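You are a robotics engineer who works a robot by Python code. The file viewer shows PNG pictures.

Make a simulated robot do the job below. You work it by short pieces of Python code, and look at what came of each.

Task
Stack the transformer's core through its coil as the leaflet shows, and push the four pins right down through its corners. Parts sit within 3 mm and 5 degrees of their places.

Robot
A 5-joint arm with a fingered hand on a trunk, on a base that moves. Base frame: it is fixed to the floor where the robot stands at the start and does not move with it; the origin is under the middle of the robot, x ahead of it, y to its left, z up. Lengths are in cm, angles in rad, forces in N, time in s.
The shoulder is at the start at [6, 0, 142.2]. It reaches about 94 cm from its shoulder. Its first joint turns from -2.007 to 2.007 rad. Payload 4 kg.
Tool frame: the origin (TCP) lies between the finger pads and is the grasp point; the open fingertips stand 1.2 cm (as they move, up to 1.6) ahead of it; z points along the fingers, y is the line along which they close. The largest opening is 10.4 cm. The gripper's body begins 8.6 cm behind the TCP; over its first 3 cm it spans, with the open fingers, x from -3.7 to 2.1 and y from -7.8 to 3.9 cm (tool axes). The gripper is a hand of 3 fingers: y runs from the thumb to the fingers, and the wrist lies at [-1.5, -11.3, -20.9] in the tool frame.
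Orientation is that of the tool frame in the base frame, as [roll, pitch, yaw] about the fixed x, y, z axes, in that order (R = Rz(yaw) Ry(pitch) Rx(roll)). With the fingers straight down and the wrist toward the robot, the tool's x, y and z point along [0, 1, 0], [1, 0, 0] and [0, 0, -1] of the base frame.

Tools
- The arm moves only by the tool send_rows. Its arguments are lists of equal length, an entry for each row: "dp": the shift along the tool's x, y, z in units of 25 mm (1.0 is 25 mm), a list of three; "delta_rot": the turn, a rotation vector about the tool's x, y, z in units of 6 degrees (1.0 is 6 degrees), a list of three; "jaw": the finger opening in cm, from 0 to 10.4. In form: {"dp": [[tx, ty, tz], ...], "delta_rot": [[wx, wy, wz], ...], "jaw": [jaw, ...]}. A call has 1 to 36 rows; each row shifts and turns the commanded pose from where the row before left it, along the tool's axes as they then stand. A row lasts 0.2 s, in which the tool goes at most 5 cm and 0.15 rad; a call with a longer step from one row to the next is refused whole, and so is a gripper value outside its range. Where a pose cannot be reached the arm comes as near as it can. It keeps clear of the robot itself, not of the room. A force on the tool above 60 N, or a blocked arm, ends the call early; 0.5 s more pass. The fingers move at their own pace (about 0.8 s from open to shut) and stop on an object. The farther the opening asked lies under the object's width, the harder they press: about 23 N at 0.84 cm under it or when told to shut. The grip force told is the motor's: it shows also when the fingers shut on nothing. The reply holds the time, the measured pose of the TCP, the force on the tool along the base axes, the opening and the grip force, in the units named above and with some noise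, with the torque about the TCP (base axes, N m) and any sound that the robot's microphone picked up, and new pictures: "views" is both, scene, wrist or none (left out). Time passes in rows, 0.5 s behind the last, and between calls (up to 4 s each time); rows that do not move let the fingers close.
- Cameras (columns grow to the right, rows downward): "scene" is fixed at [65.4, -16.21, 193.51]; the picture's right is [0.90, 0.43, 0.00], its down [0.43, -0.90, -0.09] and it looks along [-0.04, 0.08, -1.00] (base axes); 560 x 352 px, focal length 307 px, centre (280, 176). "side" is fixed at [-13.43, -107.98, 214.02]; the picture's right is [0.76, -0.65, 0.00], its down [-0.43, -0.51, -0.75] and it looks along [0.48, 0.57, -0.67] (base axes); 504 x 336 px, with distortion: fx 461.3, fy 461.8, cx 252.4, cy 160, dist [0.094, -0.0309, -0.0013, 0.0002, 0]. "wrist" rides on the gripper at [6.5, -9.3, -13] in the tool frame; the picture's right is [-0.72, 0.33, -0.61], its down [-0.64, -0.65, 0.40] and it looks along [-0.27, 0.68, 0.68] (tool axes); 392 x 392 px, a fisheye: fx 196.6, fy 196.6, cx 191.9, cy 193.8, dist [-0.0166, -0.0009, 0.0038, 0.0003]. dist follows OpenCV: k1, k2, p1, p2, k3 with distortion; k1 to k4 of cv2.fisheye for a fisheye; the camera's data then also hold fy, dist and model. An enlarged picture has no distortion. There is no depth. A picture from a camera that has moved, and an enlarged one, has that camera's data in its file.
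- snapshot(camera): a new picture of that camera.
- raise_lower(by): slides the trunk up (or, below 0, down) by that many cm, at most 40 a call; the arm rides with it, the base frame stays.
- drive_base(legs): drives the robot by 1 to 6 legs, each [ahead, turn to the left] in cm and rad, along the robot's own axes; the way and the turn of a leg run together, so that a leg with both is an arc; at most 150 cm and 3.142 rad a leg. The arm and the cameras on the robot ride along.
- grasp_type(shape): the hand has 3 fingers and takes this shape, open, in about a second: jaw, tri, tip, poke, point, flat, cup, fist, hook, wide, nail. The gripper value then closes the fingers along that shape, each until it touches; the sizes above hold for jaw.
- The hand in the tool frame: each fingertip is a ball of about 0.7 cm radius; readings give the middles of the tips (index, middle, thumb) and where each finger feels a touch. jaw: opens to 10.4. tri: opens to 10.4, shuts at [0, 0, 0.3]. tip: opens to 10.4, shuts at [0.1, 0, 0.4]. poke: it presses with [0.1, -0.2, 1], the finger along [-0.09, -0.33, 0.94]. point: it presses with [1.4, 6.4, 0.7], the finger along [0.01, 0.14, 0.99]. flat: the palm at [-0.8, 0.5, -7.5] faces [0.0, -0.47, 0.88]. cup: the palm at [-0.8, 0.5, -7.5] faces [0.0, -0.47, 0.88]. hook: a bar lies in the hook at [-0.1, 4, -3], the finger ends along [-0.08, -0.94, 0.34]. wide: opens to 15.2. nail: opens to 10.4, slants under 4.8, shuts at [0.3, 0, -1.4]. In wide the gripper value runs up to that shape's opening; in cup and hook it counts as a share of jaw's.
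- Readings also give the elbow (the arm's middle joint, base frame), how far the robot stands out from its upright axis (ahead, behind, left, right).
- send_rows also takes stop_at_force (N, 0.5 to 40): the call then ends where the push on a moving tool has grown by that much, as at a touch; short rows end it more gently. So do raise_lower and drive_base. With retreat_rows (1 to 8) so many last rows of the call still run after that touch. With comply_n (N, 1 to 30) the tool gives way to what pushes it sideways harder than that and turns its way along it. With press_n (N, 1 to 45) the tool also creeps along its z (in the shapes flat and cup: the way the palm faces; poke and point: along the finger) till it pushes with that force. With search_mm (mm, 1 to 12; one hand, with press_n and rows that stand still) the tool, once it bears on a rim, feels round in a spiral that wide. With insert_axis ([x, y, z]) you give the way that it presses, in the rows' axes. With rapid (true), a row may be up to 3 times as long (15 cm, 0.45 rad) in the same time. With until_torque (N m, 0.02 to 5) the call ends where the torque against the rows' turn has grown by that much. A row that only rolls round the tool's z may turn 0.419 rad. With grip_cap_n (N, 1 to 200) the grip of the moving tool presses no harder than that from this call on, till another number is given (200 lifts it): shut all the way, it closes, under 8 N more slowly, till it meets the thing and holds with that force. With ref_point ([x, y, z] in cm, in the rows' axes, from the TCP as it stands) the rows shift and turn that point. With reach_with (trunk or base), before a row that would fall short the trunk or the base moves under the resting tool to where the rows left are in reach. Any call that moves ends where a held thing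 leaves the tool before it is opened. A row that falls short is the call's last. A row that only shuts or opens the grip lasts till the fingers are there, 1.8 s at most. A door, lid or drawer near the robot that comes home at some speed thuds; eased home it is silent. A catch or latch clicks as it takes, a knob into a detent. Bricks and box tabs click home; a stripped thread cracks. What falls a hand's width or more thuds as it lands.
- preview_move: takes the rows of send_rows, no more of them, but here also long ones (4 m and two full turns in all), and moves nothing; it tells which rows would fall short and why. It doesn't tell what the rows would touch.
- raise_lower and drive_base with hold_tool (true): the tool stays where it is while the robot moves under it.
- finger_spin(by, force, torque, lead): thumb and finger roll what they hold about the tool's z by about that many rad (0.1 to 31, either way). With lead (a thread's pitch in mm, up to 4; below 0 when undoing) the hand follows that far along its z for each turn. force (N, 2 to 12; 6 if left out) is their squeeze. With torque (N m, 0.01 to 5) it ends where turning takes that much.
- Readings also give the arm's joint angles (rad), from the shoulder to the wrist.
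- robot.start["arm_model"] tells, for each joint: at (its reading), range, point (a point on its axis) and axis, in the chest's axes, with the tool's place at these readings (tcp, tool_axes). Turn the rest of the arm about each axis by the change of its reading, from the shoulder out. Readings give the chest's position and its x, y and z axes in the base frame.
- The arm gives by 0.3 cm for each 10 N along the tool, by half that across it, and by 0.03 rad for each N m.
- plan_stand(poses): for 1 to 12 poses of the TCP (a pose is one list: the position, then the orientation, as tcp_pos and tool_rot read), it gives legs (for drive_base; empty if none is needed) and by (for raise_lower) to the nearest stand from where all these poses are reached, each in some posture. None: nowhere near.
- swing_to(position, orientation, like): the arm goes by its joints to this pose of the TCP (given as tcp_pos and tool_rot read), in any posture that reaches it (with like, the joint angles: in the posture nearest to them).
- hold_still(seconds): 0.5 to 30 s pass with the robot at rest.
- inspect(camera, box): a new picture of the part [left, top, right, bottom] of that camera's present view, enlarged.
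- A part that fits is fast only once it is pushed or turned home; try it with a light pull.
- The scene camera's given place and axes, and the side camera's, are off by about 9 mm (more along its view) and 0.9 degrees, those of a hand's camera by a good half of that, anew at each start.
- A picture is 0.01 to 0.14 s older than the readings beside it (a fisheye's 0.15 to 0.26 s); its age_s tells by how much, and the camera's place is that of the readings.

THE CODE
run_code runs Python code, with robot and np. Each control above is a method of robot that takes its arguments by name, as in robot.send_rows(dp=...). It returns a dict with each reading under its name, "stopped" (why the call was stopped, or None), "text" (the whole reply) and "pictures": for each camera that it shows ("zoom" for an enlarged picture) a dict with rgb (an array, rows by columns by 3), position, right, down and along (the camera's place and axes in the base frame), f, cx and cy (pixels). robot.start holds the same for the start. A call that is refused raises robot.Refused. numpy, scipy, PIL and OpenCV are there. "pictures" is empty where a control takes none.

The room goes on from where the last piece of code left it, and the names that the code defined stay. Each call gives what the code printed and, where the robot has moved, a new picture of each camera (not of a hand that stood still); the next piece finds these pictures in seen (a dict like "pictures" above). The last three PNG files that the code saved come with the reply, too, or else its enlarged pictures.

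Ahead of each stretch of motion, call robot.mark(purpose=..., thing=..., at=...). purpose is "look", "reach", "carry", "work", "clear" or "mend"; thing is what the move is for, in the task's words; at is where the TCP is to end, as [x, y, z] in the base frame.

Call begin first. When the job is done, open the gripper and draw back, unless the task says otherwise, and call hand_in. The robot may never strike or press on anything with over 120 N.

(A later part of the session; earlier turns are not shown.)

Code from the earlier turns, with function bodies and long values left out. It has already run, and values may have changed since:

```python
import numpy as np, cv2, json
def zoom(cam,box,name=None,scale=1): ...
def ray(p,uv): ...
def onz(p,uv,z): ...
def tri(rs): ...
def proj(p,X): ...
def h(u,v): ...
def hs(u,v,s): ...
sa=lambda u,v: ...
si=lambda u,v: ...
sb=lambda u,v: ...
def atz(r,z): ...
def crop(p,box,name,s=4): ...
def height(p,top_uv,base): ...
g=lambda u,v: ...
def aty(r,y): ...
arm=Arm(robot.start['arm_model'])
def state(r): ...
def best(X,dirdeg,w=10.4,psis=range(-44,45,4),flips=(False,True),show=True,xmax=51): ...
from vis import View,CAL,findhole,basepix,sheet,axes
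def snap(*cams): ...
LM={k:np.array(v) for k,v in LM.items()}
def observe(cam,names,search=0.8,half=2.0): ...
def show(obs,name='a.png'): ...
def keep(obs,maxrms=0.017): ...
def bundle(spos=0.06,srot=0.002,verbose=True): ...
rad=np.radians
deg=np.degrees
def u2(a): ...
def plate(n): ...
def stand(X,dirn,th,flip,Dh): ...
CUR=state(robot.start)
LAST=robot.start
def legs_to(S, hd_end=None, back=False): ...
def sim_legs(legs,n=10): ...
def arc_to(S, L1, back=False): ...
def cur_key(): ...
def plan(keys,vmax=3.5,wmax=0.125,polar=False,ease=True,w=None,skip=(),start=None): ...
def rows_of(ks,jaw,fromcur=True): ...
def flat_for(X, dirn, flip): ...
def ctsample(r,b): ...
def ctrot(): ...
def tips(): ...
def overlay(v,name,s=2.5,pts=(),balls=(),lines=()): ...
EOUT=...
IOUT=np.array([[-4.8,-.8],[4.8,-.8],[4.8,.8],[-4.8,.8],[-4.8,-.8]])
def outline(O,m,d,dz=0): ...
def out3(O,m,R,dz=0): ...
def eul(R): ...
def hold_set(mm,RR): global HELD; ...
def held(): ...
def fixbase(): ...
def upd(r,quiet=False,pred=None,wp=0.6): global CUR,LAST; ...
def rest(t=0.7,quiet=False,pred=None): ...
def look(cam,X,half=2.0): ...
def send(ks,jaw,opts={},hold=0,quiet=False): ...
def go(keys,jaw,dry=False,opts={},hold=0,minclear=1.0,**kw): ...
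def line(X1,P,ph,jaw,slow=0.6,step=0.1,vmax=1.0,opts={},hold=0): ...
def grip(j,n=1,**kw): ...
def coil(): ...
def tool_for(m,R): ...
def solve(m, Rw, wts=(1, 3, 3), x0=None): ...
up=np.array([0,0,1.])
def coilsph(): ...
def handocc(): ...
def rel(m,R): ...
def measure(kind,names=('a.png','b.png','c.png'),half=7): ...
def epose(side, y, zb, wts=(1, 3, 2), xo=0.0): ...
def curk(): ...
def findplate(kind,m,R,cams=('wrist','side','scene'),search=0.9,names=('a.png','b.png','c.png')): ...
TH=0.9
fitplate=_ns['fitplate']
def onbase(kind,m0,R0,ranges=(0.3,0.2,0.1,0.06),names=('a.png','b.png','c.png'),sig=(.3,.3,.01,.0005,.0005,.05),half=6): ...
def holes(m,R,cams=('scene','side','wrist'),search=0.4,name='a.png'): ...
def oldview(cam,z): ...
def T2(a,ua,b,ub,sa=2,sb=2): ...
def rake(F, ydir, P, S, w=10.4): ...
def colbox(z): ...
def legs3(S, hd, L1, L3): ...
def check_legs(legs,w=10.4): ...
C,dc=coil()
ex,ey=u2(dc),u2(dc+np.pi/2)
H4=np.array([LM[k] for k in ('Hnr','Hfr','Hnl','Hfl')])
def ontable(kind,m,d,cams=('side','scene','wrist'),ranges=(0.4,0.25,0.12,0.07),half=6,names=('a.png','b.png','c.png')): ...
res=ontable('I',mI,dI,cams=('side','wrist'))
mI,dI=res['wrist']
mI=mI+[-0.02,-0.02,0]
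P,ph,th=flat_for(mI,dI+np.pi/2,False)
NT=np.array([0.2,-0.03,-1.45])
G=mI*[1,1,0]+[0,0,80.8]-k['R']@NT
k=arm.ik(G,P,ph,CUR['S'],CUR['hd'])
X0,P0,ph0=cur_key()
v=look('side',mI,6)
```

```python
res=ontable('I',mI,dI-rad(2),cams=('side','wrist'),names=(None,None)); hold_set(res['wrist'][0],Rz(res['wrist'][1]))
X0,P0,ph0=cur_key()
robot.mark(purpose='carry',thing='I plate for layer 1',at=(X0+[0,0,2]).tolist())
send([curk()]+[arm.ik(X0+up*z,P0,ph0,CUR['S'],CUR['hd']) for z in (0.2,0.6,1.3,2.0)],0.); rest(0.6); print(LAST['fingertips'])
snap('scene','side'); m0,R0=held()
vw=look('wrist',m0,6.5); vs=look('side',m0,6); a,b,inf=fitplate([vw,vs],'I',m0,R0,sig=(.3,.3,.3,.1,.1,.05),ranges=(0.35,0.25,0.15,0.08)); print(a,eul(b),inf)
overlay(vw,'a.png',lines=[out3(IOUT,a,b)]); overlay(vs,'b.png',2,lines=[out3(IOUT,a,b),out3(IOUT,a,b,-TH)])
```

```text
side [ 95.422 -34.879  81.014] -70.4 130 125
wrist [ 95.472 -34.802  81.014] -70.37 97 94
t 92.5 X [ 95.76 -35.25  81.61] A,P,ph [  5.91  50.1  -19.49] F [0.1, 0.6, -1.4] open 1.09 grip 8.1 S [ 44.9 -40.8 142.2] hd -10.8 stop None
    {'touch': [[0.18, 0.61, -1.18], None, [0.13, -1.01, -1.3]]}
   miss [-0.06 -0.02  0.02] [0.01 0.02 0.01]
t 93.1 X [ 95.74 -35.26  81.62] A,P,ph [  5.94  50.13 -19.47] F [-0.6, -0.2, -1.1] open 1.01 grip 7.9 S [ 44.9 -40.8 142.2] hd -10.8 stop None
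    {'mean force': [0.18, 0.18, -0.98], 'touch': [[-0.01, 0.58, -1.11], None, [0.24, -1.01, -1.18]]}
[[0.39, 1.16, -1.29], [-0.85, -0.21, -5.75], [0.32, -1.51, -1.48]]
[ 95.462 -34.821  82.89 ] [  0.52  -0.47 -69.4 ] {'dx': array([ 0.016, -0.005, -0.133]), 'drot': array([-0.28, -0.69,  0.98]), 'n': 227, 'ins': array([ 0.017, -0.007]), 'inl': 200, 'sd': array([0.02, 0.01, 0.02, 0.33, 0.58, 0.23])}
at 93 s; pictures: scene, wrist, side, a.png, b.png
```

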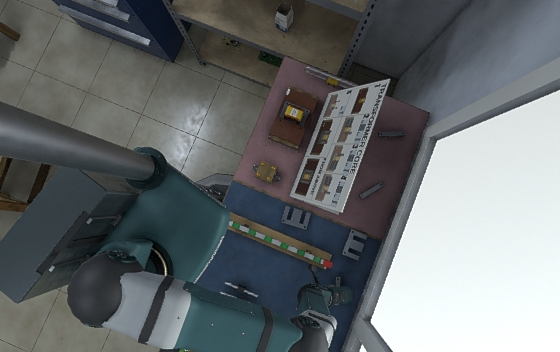

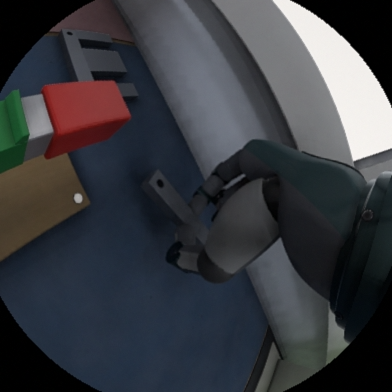

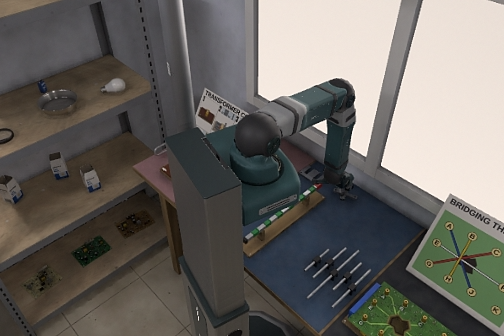

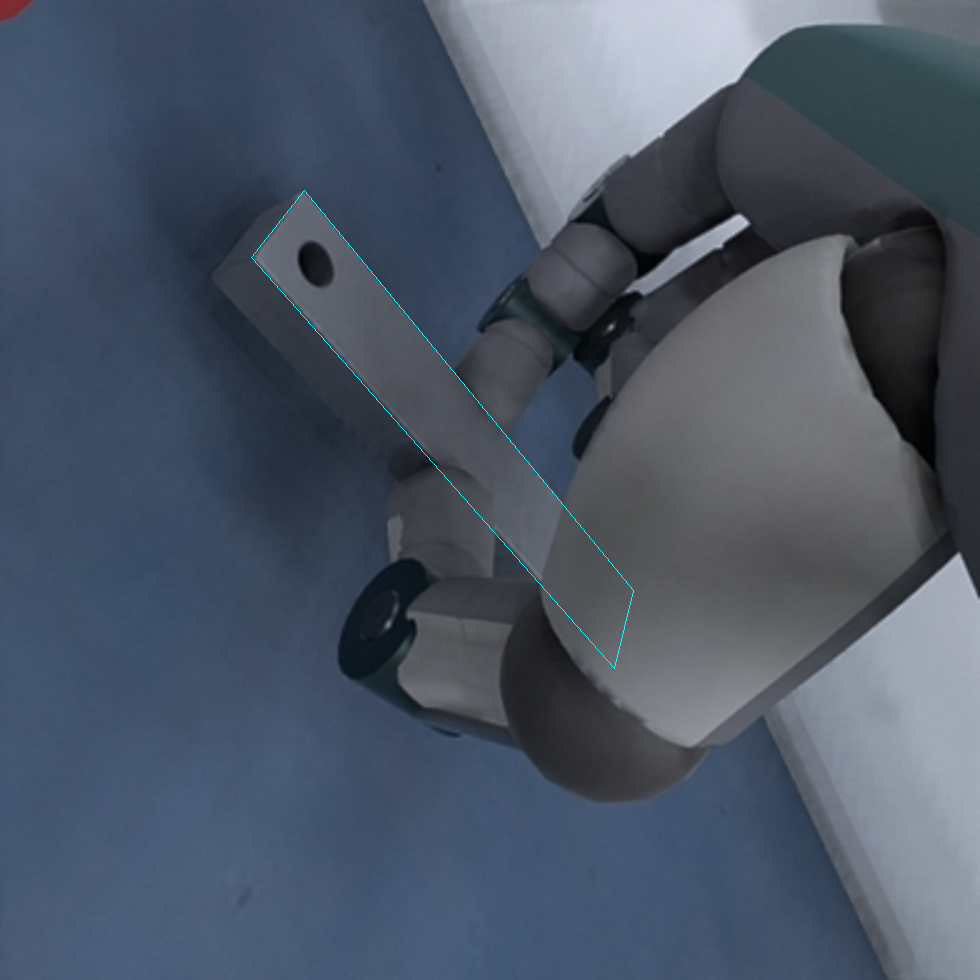

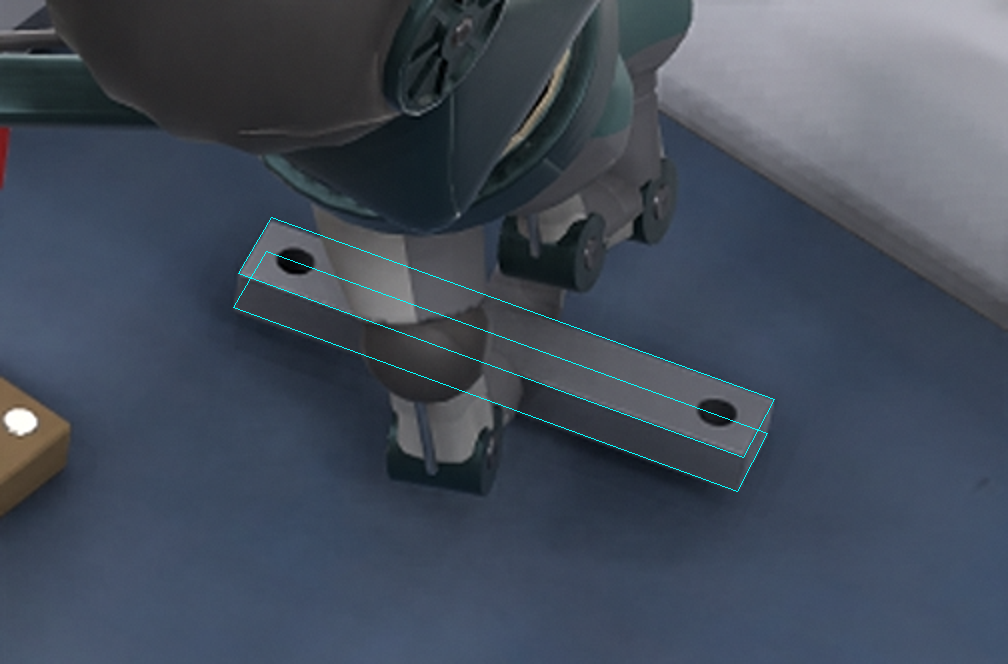

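```python
hold_set(a,b)
def inhand(kind,sig=(.3,.3,.3,.1,.1,.05),show_=None):
    m0,R0=held(); vw=look('wrist',m0+(R0[:,1]*2.4 if kind=='E' else 0),6.5); a,b,inf=fitplate([vw],kind,m0,R0,sig=sig,ranges=(0.3,0.2,0.1,0.07))
    print('in tool',(CUR['R'].T@(a-CUR['X'])).round(3),eul(b),inf['drot'],inf['inl'],'tips',LAST['fingertips'])
    if show_: overlay(vw,show_,lines=[out3(EOUT if kind=='E' else IOUT,a,b)])
    return a,b
inhand('I')
for i in range(2): rest(1.0); inhand('I',show_='a.png')
```

```text
in tool [ 0.224 -0.034 -1.345] [ -0.31  -0.36 -69.07] [-0.19  0.81  0.32] 93 tips [[0.39, 1.16, -1.29], [-0.85, -0.21, -5.75], [0.32, -1.51, -1.48]]
t 94.1 X [ 95.73 -35.27  81.62] A,P,ph [  5.96  50.15 -19.46] F [-0.4, -0.3, -0.9] open 1.01 grip 7.9 S [ 44.9 -40.8 142.2] hd -10.8 stop None
    {'mean force': [0.11, 0.23, -1.1], 'touch': [[0.1, 0.63, -1.12], None, [0.15, -1.0, -1.27]]}
in tool [ 0.231 -0.032 -1.34 ] [ -0.33  -0.1  -68.88] [0.04 0.9  0.5 ] 94 tips [[0.39, 1.16, -1.29], [-0.85, -0.21, -5.75], [0.32, -1.51, -1.48]]
t 95.1 X [ 95.73 -35.27  81.62] A,P,ph [  5.97  50.16 -19.45] F [-0.1, -0.1, -1.6] open 1.01 grip 8.0 S [ 44.9 -40.8 142.2] hd -10.8 stop None
    {'mean force': [-0.25, -0.27, -1.16], 'touch': [[0.04, 0.59, -1.07], None, [0.2, -1.04, -1.2]]}
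in tool [ 0.23  -0.03  -1.341] [ -0.31  -0.2  -68.96] [-0.05  0.85  0.42] 95 tips [[0.39, 1.16, -1.29], [-0.85, -0.21, -5.75], [0.32, -1.51, -1.48]]
at 95 s; pictures: scene, wrist, side, a.png
```

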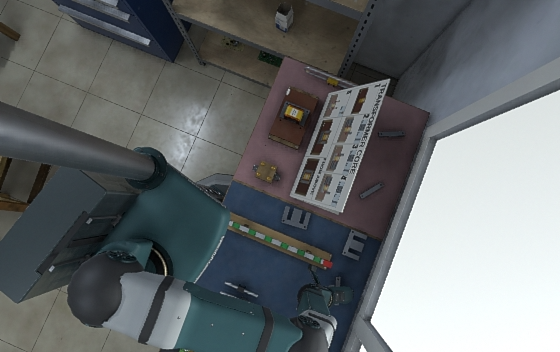

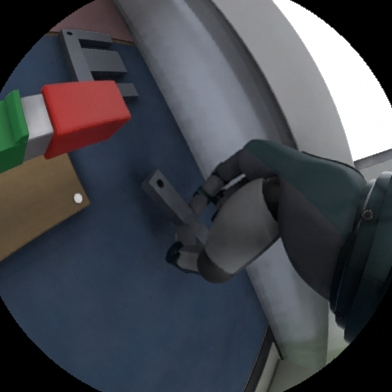

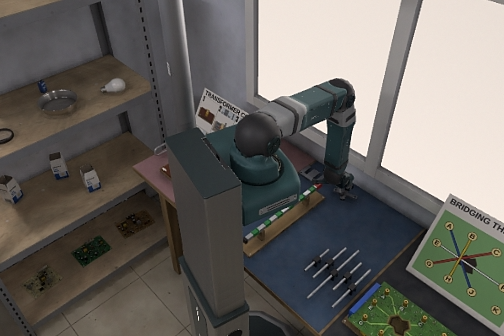

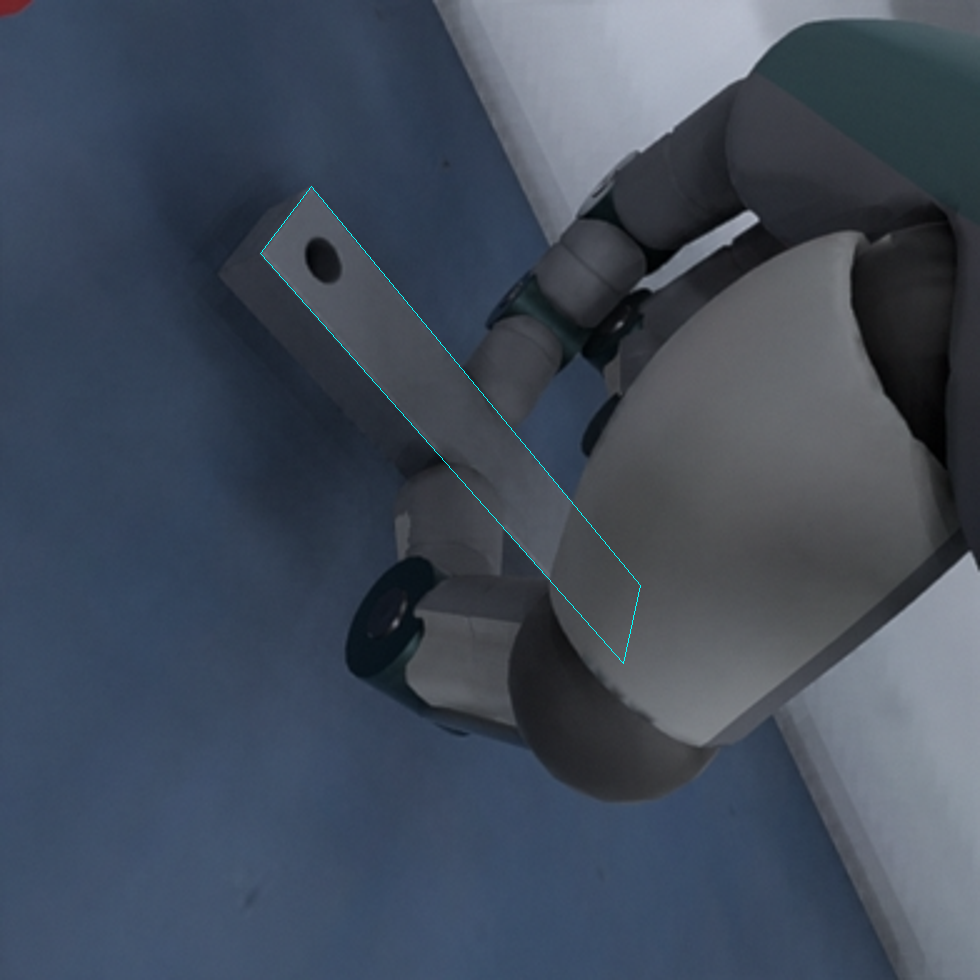

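```python
a,b=inhand('I'); hold_set(a,b)
mt=C-8.0*ey+(TH+1.3)*up; k=solve(mt,Rz(dc),(2,2,1)); print(k['X'],deg([k['A'],k['P'],k['ph']]),k['err'])
X0,P0,ph0=cur_key()
keys=[(X0+[-2,-0.5,7],P0,ph0),(np.array([84,-33,93.]),P0,ph0),(np.array([66,-18,93.]),P0,ph0),(k['X']+[0.5,-3,6],k['P'],k['ph']),(k['X'],k['P'],k['ph'])]
robot.mark(purpose='carry',thing='I plate for layer 1',at=k['X'].tolist())
go(keys,0.,vmax=3.0,wmax=0.1,skip=('plate',),w=2,minclear=0.); rest()
a,b=inhand('I',show_='a.png'); print(rel(a,b))
snap('scene','side'); vc=look('scene',mt+2*ey+up,7); vs=look('side',mt+2*ey+up,7); overlay(vc,'c.png',2,lines=[out3(IOUT,a,b)]); overlay(vs,'b.png',2,lines=[out3(IOUT,a,b)])
```

```text
in tool [ 0.234 -0.209 -1.537] [ -0.49  -1.31 -70.05] [-1.14  0.62 -0.68] 91 tips [[0.39, 1.16, -1.29], [-0.85, -0.21, -5.75], [0.32, -1.51, -1.48]]
[55.619  7.553 83.75 ] [ 77.155  49.994 -18.666] [-0.23 -0.85 -2.73]
{'n': 26, 'ok': True, 'clear': (0.1, 'coil'), 'zmin': np.float64(81.62), 'Dmax': np.float64(55.9), 'q': array([-1.53,  1.53,  0.  ,  1.62,  0.  , -0.71, -0.33])}
t 98.6 X [ 67.1  -19.54  92.77] A,P,ph [ 43.46  50.5  -19.5 ] F [0.5, 0.7, -1.7] open 1.0 grip 7.7 S [ 44.9 -40.8 142.2] hd -10.8 stop None
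    {'touch': [[0.2, 0.66, -1.1], None, [0.18, -0.92, -1.16]], 'out of reach, approached as far as the arm can': "row 15 (row 15: the arm would meet the robot's body; short by 2.4 cm and 0.07 rad)"}
   miss [ 11.48 -27.09   9.02] [ -0.71  -0.21 -33.06]
t 99.3 X [ 67.1  -19.51  92.78] A,P,ph [ 43.46  50.49 -19.49] F [0.0, 0.1, -0.1] open 1.02 grip 7.7 S [ 44.9 -40.8 142.2] hd -10.8 stop None
    {'mean force': [0.24, 0.33, -0.96], 'touch': [[0.18, 0.73, -1.07], None, [0.11, -0.94, -1.14]]}
in tool [ 0.237 -0.067 -1.447] [ -2.2   -0.16 -29.77] [-0.62  1.65  2.74] 92 tips [[0.42, 1.19, -1.31], [-0.85, -0.21, -5.75], [0.2, -1.5, -1.47]]
(array([  9.989, -35.205,  11.141]), array([ -2.2 ,  -0.16, -33.02]))
at 99 s; pictures: scene, wrist, side, a.png, c.png, b.png
```

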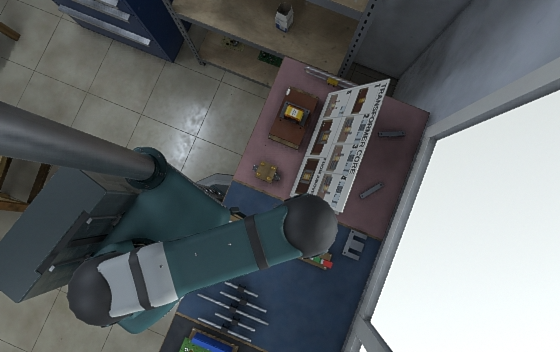

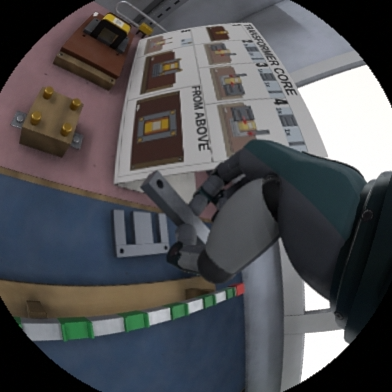

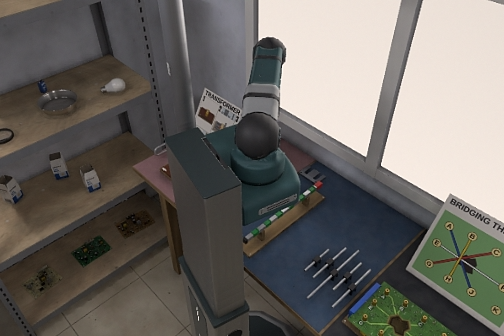

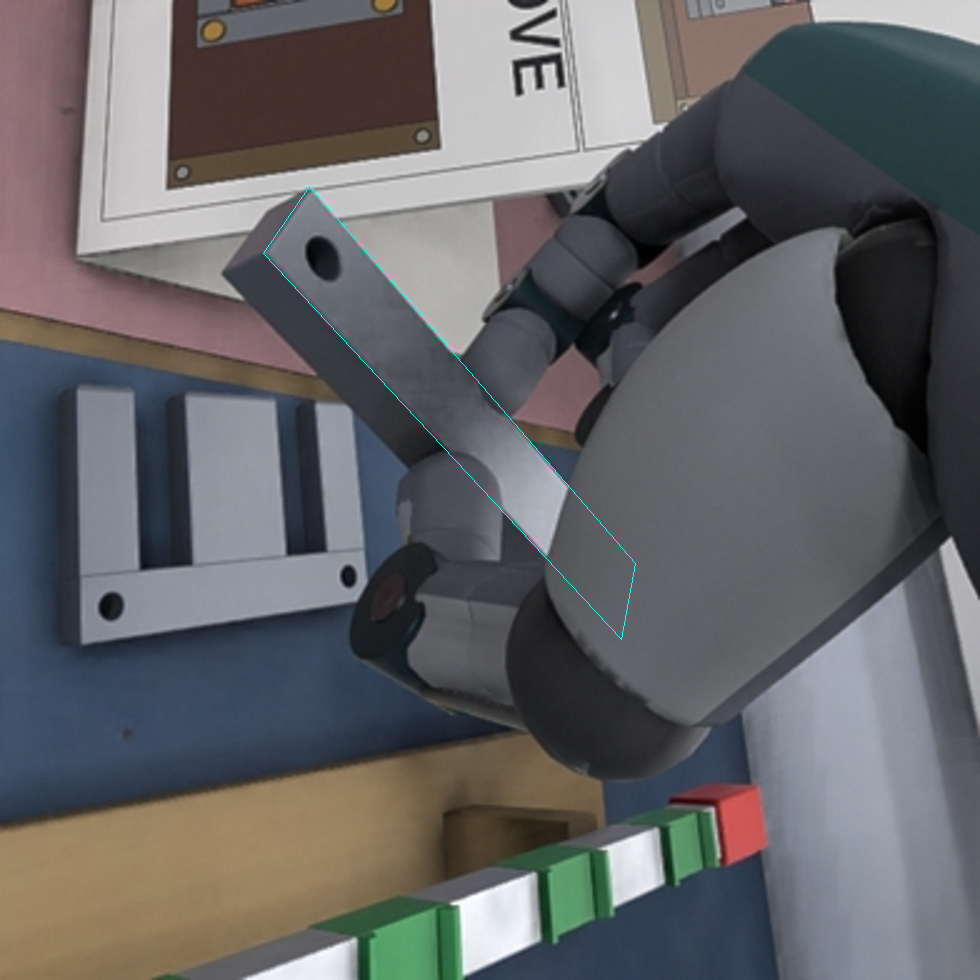

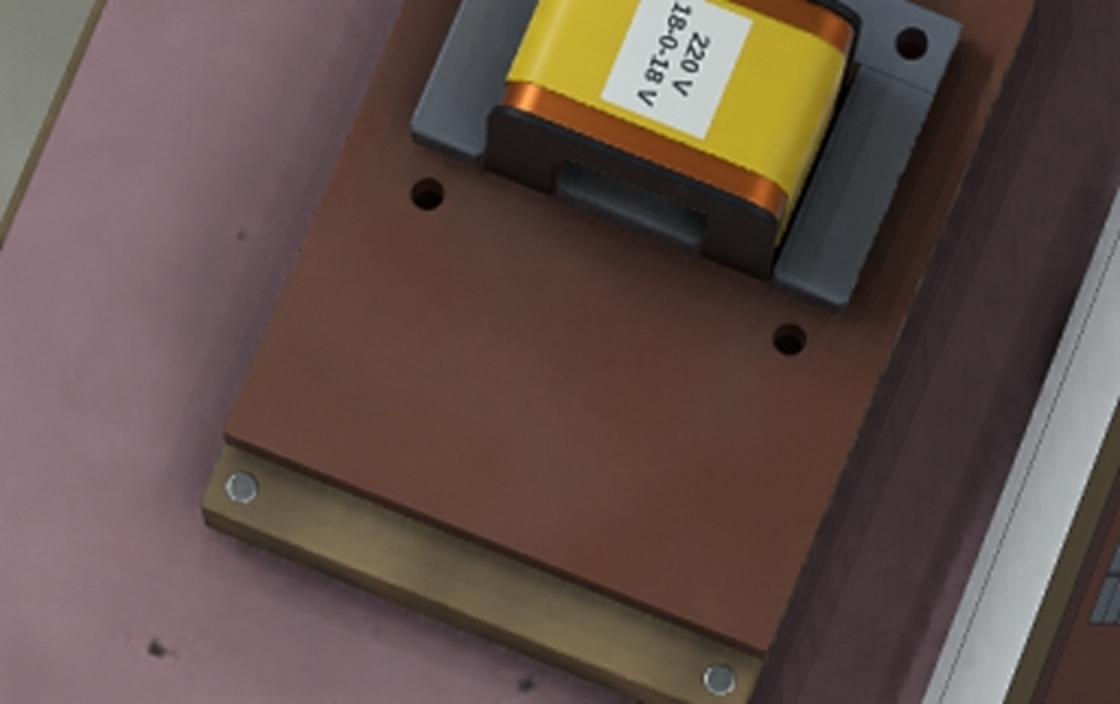

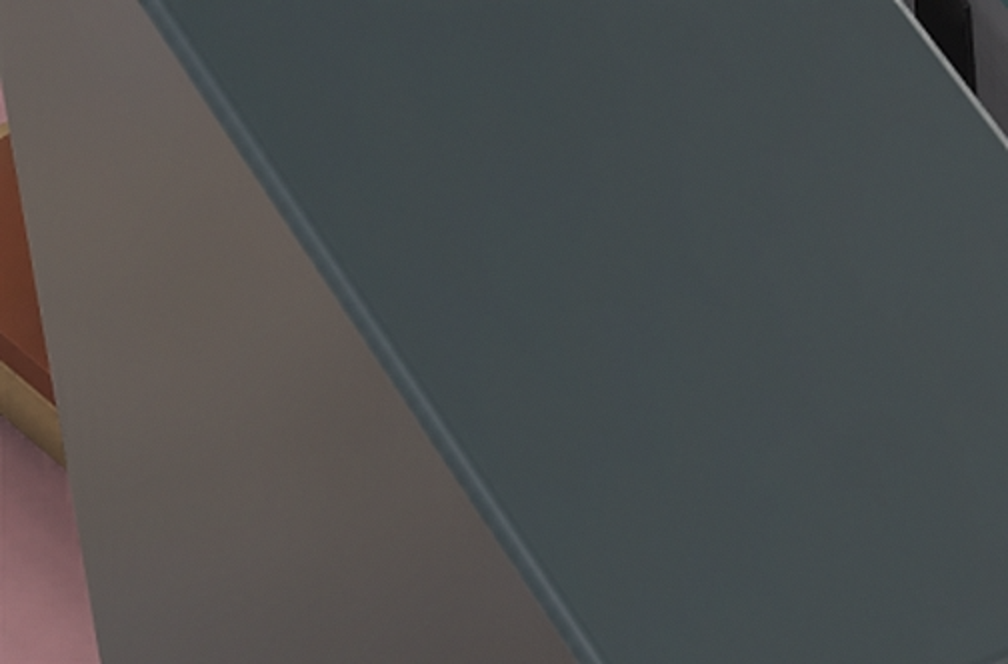

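```python
hold_set(a,b)
k=solve(mt,Rz(dc),(2,2,1)); print(k['X'],deg([k['A'],k['P'],k['ph']]),k['err'])
X0,P0,ph0=cur_key()
for keys in ([(np.array([64,-13,88.5]),P0,ph0),(np.array([58,-2,88.]),P0,ph0),(k['X']+[0.2,-1,2.5],k['P'],k['ph']),(k['X'],k['P'],k['ph'])],):
    ks=go(keys,0.,vmax=2.5,wmax=0.09,skip=('plate','coil'),w=2,dry=True)
```

```text
[55.614  7.443 83.841] [ 77.095  48.426 -18.4  ] [-0.02 -0.06 -0.21]
{'n': 15, 'ok': True, 'clear': (3.1, 'pins'), 'zmin': np.float64(83.84), 'Dmax': np.float64(52.9), 'q': array([-1.53,  1.54,  0.  ,  1.64,  0.  , -0.76, -0.32])}
would fall short: row 1, 2, 3, 4, 5, 6, 7, 8, 9, 10, 11 (row 1: the arm would meet the robot's body; short by 1.2 cm and 0.017 rad; another posture of the arm reaches the last pose; with reach_with the robot looks for a place from which the rows are in reach)
fingertips at the last pose, as now bent (base frame): [[54.8, 8.6, 85.2], [55.2, 7.0, 89.8], [55.1, 5.9, 85.3]]
at 99 s; pictures: scene, wrist, side
```

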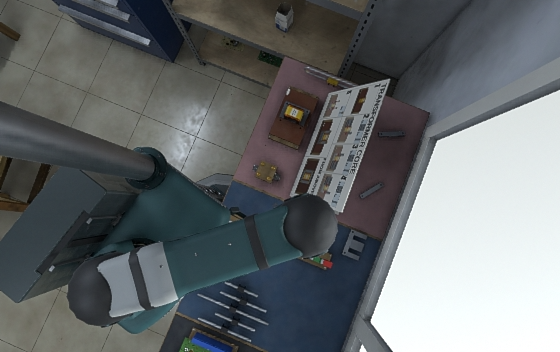

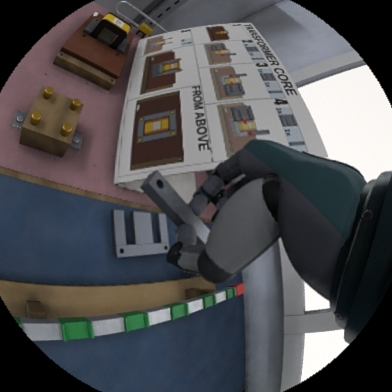

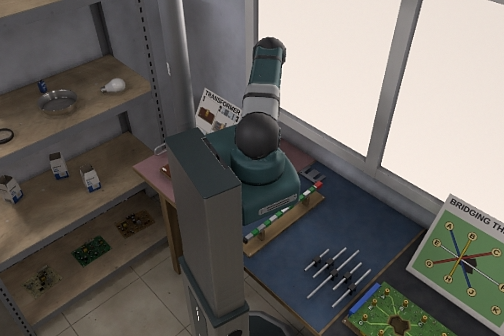

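```python
def prev(ks): 
    rw=rows_of(ks,0.); return robot.preview_move(**{k:v[:36] for k,v in rw.items()})['text'].split('\n')[0]
S=CUR['S']*[1,1,0]
for z in (86,89,93,100):
  for R_ in (31,35,39):
    keys=[(S+R_*u2(rad(43))+[0,0,z],P0,ph0),(S+R_*u2(rad(55))+[0,0,z],P0,ph0),(S+(R_+4)*u2(rad(66))+[0,0,z],P0,ph0),(S+46*u2(rad(76))+[0,0,max(z,88)],P0,ph0)]
    ks,info=plan(keys,polar=True,w=2,skip=('plate','coil')); print(z,R_,info['n'],info['clear'],prev(ks)[:150])
```

```text
86 31 11 (1.1, 'pins') every row is in reach
86 35 11 (-0.2, 'leaflet') every row is in reach
86 39 12 (-2.3, 'leaflet') every row is in reach
89 31 10 (3.9, 'leaflet') every row is in reach
89 35 10 (0.9, 'leaflet') every row is in reach
89 39 11 (-1.9, 'leaflet') every row is in reach
93 31 9 (5.6, 'leaflet') would fall short: row 1, 2, 3, 4, 5, 6, 7 (row 1: the arm would meet the robot's body; short by 0.9 cm and 0.017 rad; another posture of the arm reach
93 35 10 (2.0, 'leaflet') every row is in reach
93 39 11 (-1.4, 'leaflet') every row is in reach
100 31 11 (5.7, 'leaflet') would fall short: row 1, 2, 3, 4, 5, 6, 7, 8, 9 (row 1: the arm would meet the robot's body; short by 1.8 cm and 0.0 rad; another posture of the arm r
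100 35 11 (5.1, 'leaflet') would fall short: row 1, 2, 3, 4, 5, 6, 7, 8, 9, 10, 11 (row 1: the arm would meet the robot's body; short by 1.7 cm and 0.0 rad; another posture of t
100 39 12 (2.1, 'leaflet') every row is in reach
at 99 s; pictures: scene, wrist, side
```

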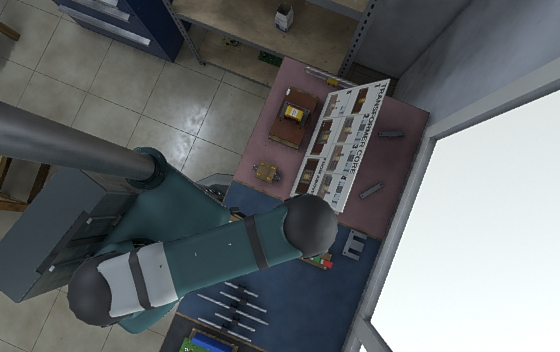

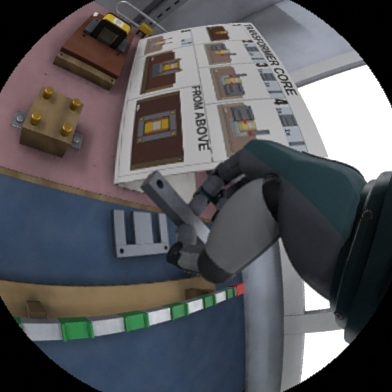

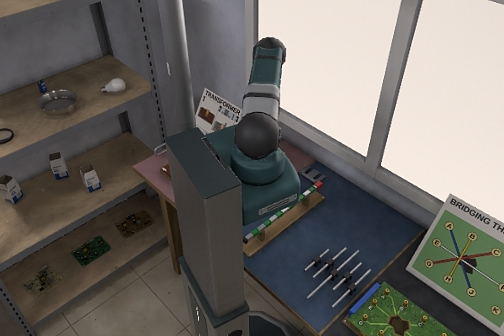

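```python
def reach_ok(ks,jaw=5.):
    rw=rows_of(ks,jaw); n=len(rw['dp'])
    if n>36:
        idx=np.unique(np.linspace(0,n,37).round().astype(int)); rw=rows_of([ks[i] for i in idx],5.)
    t=robot.preview_move(**rw)['text'].split('\n')[0]
    if 'every row' not in t: print('PREVIEW',t)
    return 'every row' in t
def go(keys,jaw,dry=False,opts={},hold=0,minclear=1.0,**kw):
    ks,info=plan(keys,**kw); print(info)
    if isinstance(jaw,tuple): jaw=np.linspace(jaw[0],jaw[1],len(ks))[1:]
    ok=reach_ok(ks)
    if dry: return ks
    assert ok and info['ok'] and info['clear'][0]>=minclear
    return send(ks,jaw,opts,hold)
keys=[(S+31.5*u2(rad(44))+[0,0,89],P0,ph0),(S+32*u2(rad(56))+[0,0,88.5],P0,ph0),(S+38*u2(rad(69))+[0,0,88.3],k['P'],k['ph']),(k['X']+[0.2,-1,2.7],k['P'],k['ph']),(k['X'],k['P'],k['ph'])]
robot.mark(purpose='carry',thing='I plate for layer 1',at=k['X'].tolist())
go(keys,0.,vmax=2.5,wmax=0.09,skip=('plate',),w=2,minclear=0.,polar=True); rest()
a,b=inhand('I',show_='a.png'); print(rel(a,b))
snap('scene'); vc=look('scene',mt+2*ey+up,7); overlay(vc,'c.png',2,lines=[out3(IOUT,a,b)])
```

```text
{'n': 16, 'ok': True, 'clear': (0.3, 'coil'), 'zmin': np.float64(83.84), 'Dmax': np.float64(52.9), 'q': array([-1.53,  1.54,  0.  ,  1.64,  0.  , -0.76, -0.32])}
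t 102.8 X [55.62  7.45 83.82] A,P,ph [ 77.07  48.47 -18.48] F [-0.2, -0.4, -1.4] open 1.02 grip 8.1 S [ 44.9 -40.7 142.2] hd -10.8 stop None
    {'touch': [[0.08, 0.76, -1.12], None, [0.08, -0.97, -1.04]]}
   miss [ 0.01  0.04 -0.1 ] [-0.05 -0.04  0.04]
t 103.5 X [55.61  7.46 83.8 ] A,P,ph [ 77.06  48.49 -18.61] F [-0.4, 0.0, -0.4] open 1.02 grip 8.0 S [ 44.9 -40.7 142.2] hd -10.8 stop None
    {'mean force': [-0.26, 0.19, -1.33], 'touch': [[0.06, 0.72, -1.16], None, [0.12, -0.9, -1.12]]}
in tool [ 0.234 -0.067 -1.424] [-0.94 -0.68  2.96] [-0.79 -0.54 -0.2 ] 89 tips [[0.42, 1.19, -1.31], [-0.85, -0.21, -5.75], [0.2, -1.5, -1.47]]
(array([ 0.007, -7.977,  2.141]), array([-0.94, -0.68, -0.29]))
at 104 s; pictures: scene, wrist, side, a.png, c.png
```

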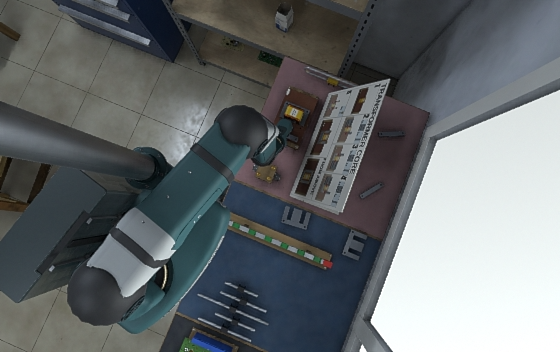

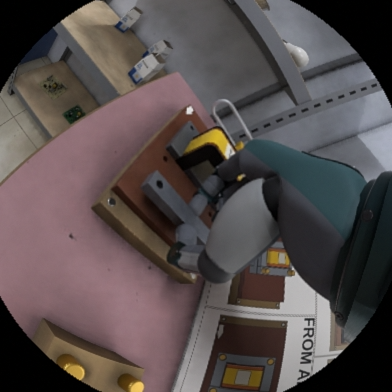

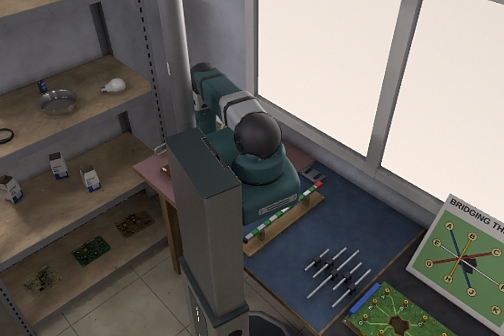

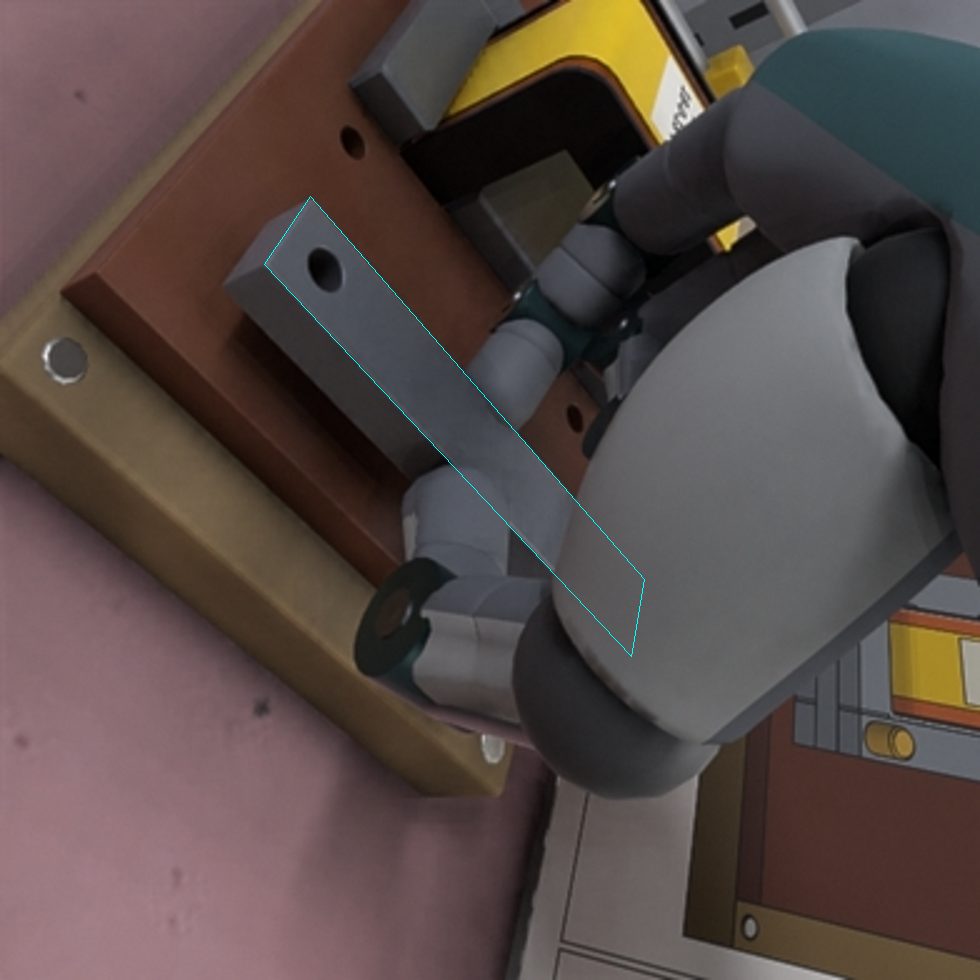

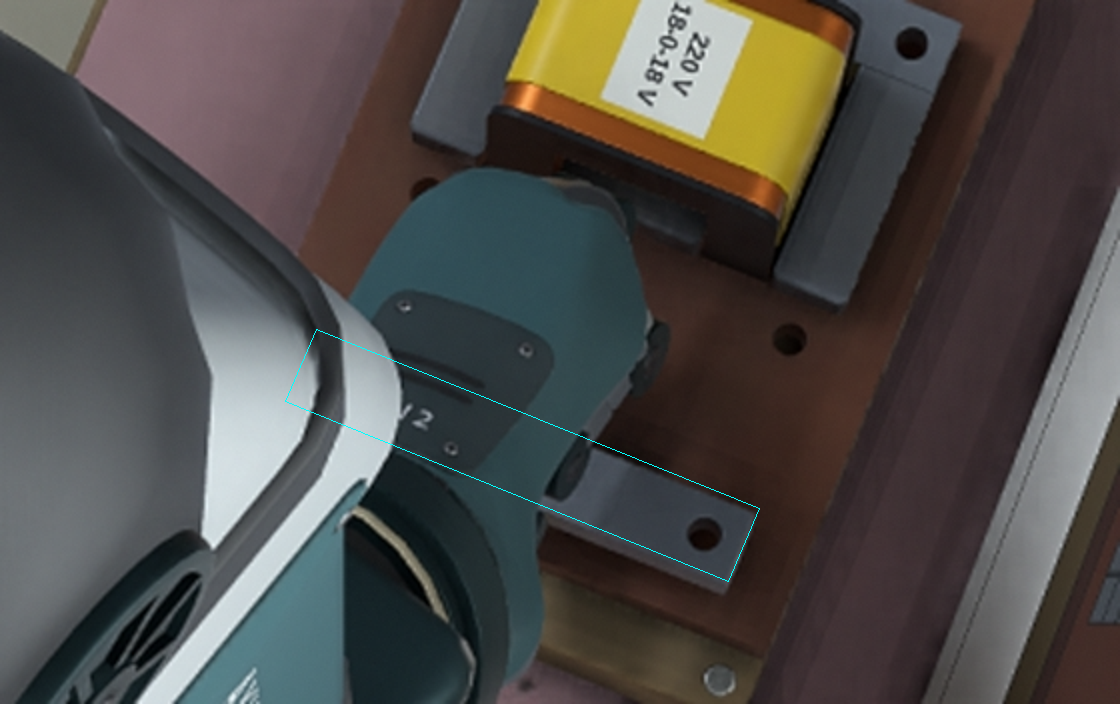

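```python
print('plate end',rel(vc.onz(h(765,650),C[2]),np.eye(3))[0],'wood end',rel(vc.onz(h(205,512),C[2]-0.8),np.eye(3))[0])
f=findhole(vc,a+4*b[:,0],search=0.4); print('scene hole',rel(f['C'],np.eye(3))[0],'model',rel(a+4*b[:,0],np.eye(3))[0])
o=observe('wrist',['Hnr','Hfr'],search=0.5); print([(q['k'],(q['C']-LM[q['k']]).round(3),q['rms'].round(3)) for q in o])
hold_set(a,b); X0,P0,ph0=cur_key(); G=X0+0.1*ey+0.02*ex-(rel(a,b)[0][2]-TH+0.15)*up
robot.mark(purpose='carry',thing='I plate for layer 1',at=G.tolist())
line(G,P0,ph0,0.,slow=0.5,opts=dict(stop_at_force=2.5)); rest(0.5)
a,b=inhand('I',show_='a.png'); print(rel(a,b),[rel(t,np.eye(3))[0] for t in tips()])
```

```text
plate end [ 5.961 -9.368  0.   ] wood end [ -5.773 -10.904  -0.8  ]
scene hole [ 4.    -8.094  2.188] model [ 4.007 -7.997  2.188]
[('Hnr', array([0.063, 0.259, 0.   ]), np.float64(0.007)), ('Hfr', array([0.135, 0.204, 0.   ]), np.float64(0.01))]
t 105.4 X [55.66  7.67 82.74] A,P,ph [ 77.16  48.46 -18.76] F [0.2, 0.5, 1.3] open 1.0 grip 7.7 S [ 44.9 -40.8 142.2] hd -10.8 stop stopped in row 7: the force on the tool changed by as much as was asked; the commanded pose now lies on the row's line, as far along as the tool got
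    {'touch': [[0.08, 0.68, -1.13], None, [0.04, -0.88, -1.23]]}
   miss [0.03 0.1  0.32] [ 0.01 -0.1   0.15]
t 105.9 X [55.66  7.67 82.74] A,P,ph [ 77.16  48.46 -18.76] F [0.7, -0.4, 1.4] open 1.0 grip 7.3 S [ 44.9 -40.8 142.2] hd -10.8 stop None
    {'mean force': [0.49, -0.11, 0.52], 'touch': [[0.09, 0.65, -1.11], None, [0.12, -0.91, -1.21]]}
in tool [ 0.225 -0.068 -1.412] [0.14 0.46 1.93] [ 1.02  1.29 -1.24] 93 tips [[0.28, 1.09, -1.21], [-0.85, -0.21, -5.75], [0.33, -1.44, -1.48]]
(array([ 0.071, -7.781,  1.062]), array([ 0.14,  0.46, -1.32])) [array([ 0.084, -6.614,  0.912]), array([ 0.187, -8.153,  5.517]), array([-0.075, -9.151,  1.036])]
at 106 s; pictures: scene, wrist, side, a.png
```

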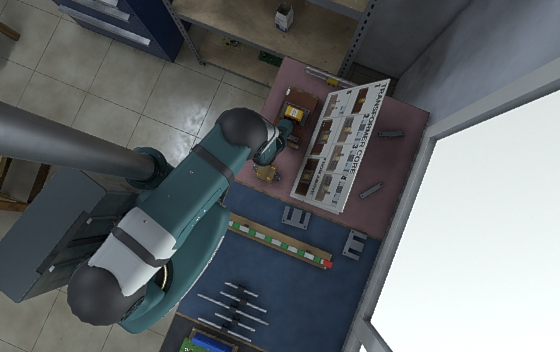

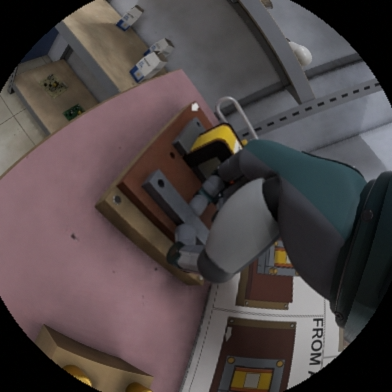

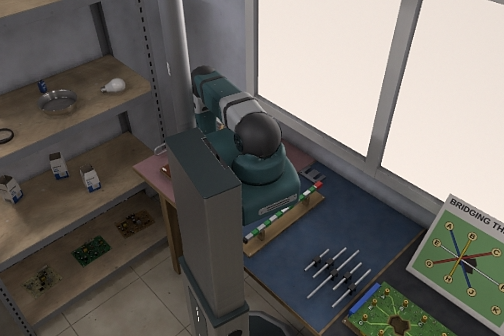

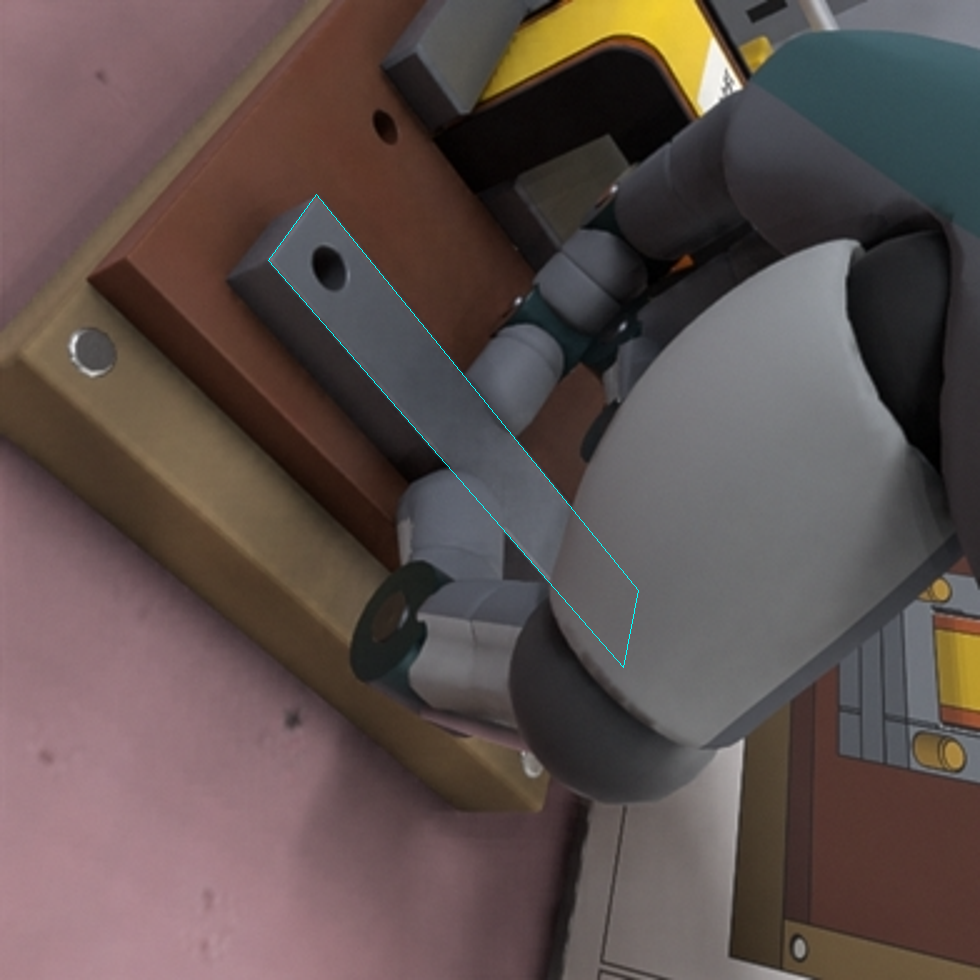

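```python
X0,P0,ph0=cur_key()
robot.mark(purpose='clear',thing='I plate for layer 1',at=(X0+1.6*up).tolist())
grip(2.1,1)
send([curk()]+[arm.ik(X0+v,P0,ph0,CUR['S'],CUR['hd']) for v in (0.4*up,1.1*up,1.9*up-0.3*ey,2.8*up-1.5*ey,3.3*up-3*ey,3.4*up-4.5*ey,3.4*up-5.8*ey)],[2.1,2.1,2.1,3,4.2,5.4,6.0],hold=2); rest(0.5)
print(LAST['fingertips'],[rel(t,np.eye(3))[0] for t in tips()])
def onplate(kind,m0,R0,cams=('scene','wrist'),ranges=(0.35,0.2,0.1,0.07),names=('c.png','a.png','b.png'),half=6.5):
    snap('scene','side'); O=EOUT if kind=='E' else IOUT; cen=m0+(2.4*R0[:,1] if kind=='E' else 0); res={}
    for c,n in zip(cams,names):
        v=look(c,cen,half)
        if v is None: continue
        a,b,inf=fitplate([v],kind,m0,R0,sig=(.4,.4,.005,.0005,.0005,.06),ranges=ranges); res[c]=(a,b); print(c,rel(a,b),inf['n'],inf['inl'],inf['sd'])
        if n: overlay(v,n,2.5 if c=='wrist' else 2,lines=[out3(O,a,b)],balls=tips(),pts=H4)
    return res
res=onplate('I',C-7.9*ey+0.95*up,Rz(dc-rad(1)))
```

```text
t 107.0 X [55.65  7.65 82.72] A,P,ph [ 77.15  48.51 -18.76] F [-0.1, 0.5, 0.6] open 2.17 grip 0.1 S [ 44.9 -40.8 142.2] hd -10.8 stop None
    {'mean force': [0.15, -0.01, 0.7], 'touch': [None, None, [0.85, -1.7, -0.72]]}
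t 108.9 X [55.96  1.87 86.13] A,P,ph [ 75.07  48.44 -18.74] F [-0.1, 1.1, 0.0] open 5.96 grip 0.0 S [ 44.9 -40.7 142.2] hd -10.8 stop None
    {'mean force': [-0.12, -0.35, -0.14]}
   miss [-0.13 -0.02 -0.05] [0.03 0.01 0.02]
t 109.4 X [55.92  1.86 86.11] A,P,ph [ 75.13  48.4  -18.7 ] F [1.3, 0.0, -0.2] open 5.97 grip 0.1 S [ 44.9 -40.8 142.2] hd -10.8 stop None
    {'mean force': [-0.43, -0.4, 0.0]}
[[0.06, 3.7, -0.48], [-0.92, -0.37, -4.75], [0.01, -3.79, -0.6]] [array([ 0.575, -9.788,  3.76 ]), array([  0.378, -14.077,   7.922]), array([  0.172, -17.264,   3.497])]
scene (array([ 0.019, -7.865,  0.95 ]), array([-0.  ,  0.  , -1.82])) 125 114 [0.01 0.   0.   0.03 0.03 0.06]
wrist (array([ 0.161, -7.654,  0.953]), array([-0.  , -0.01, -2.1 ])) 157 152 [0.01 0.01 0.   0.03 0.03 0.09]
at 109 s; pictures: scene, wrist, side, c.png, a.png
```

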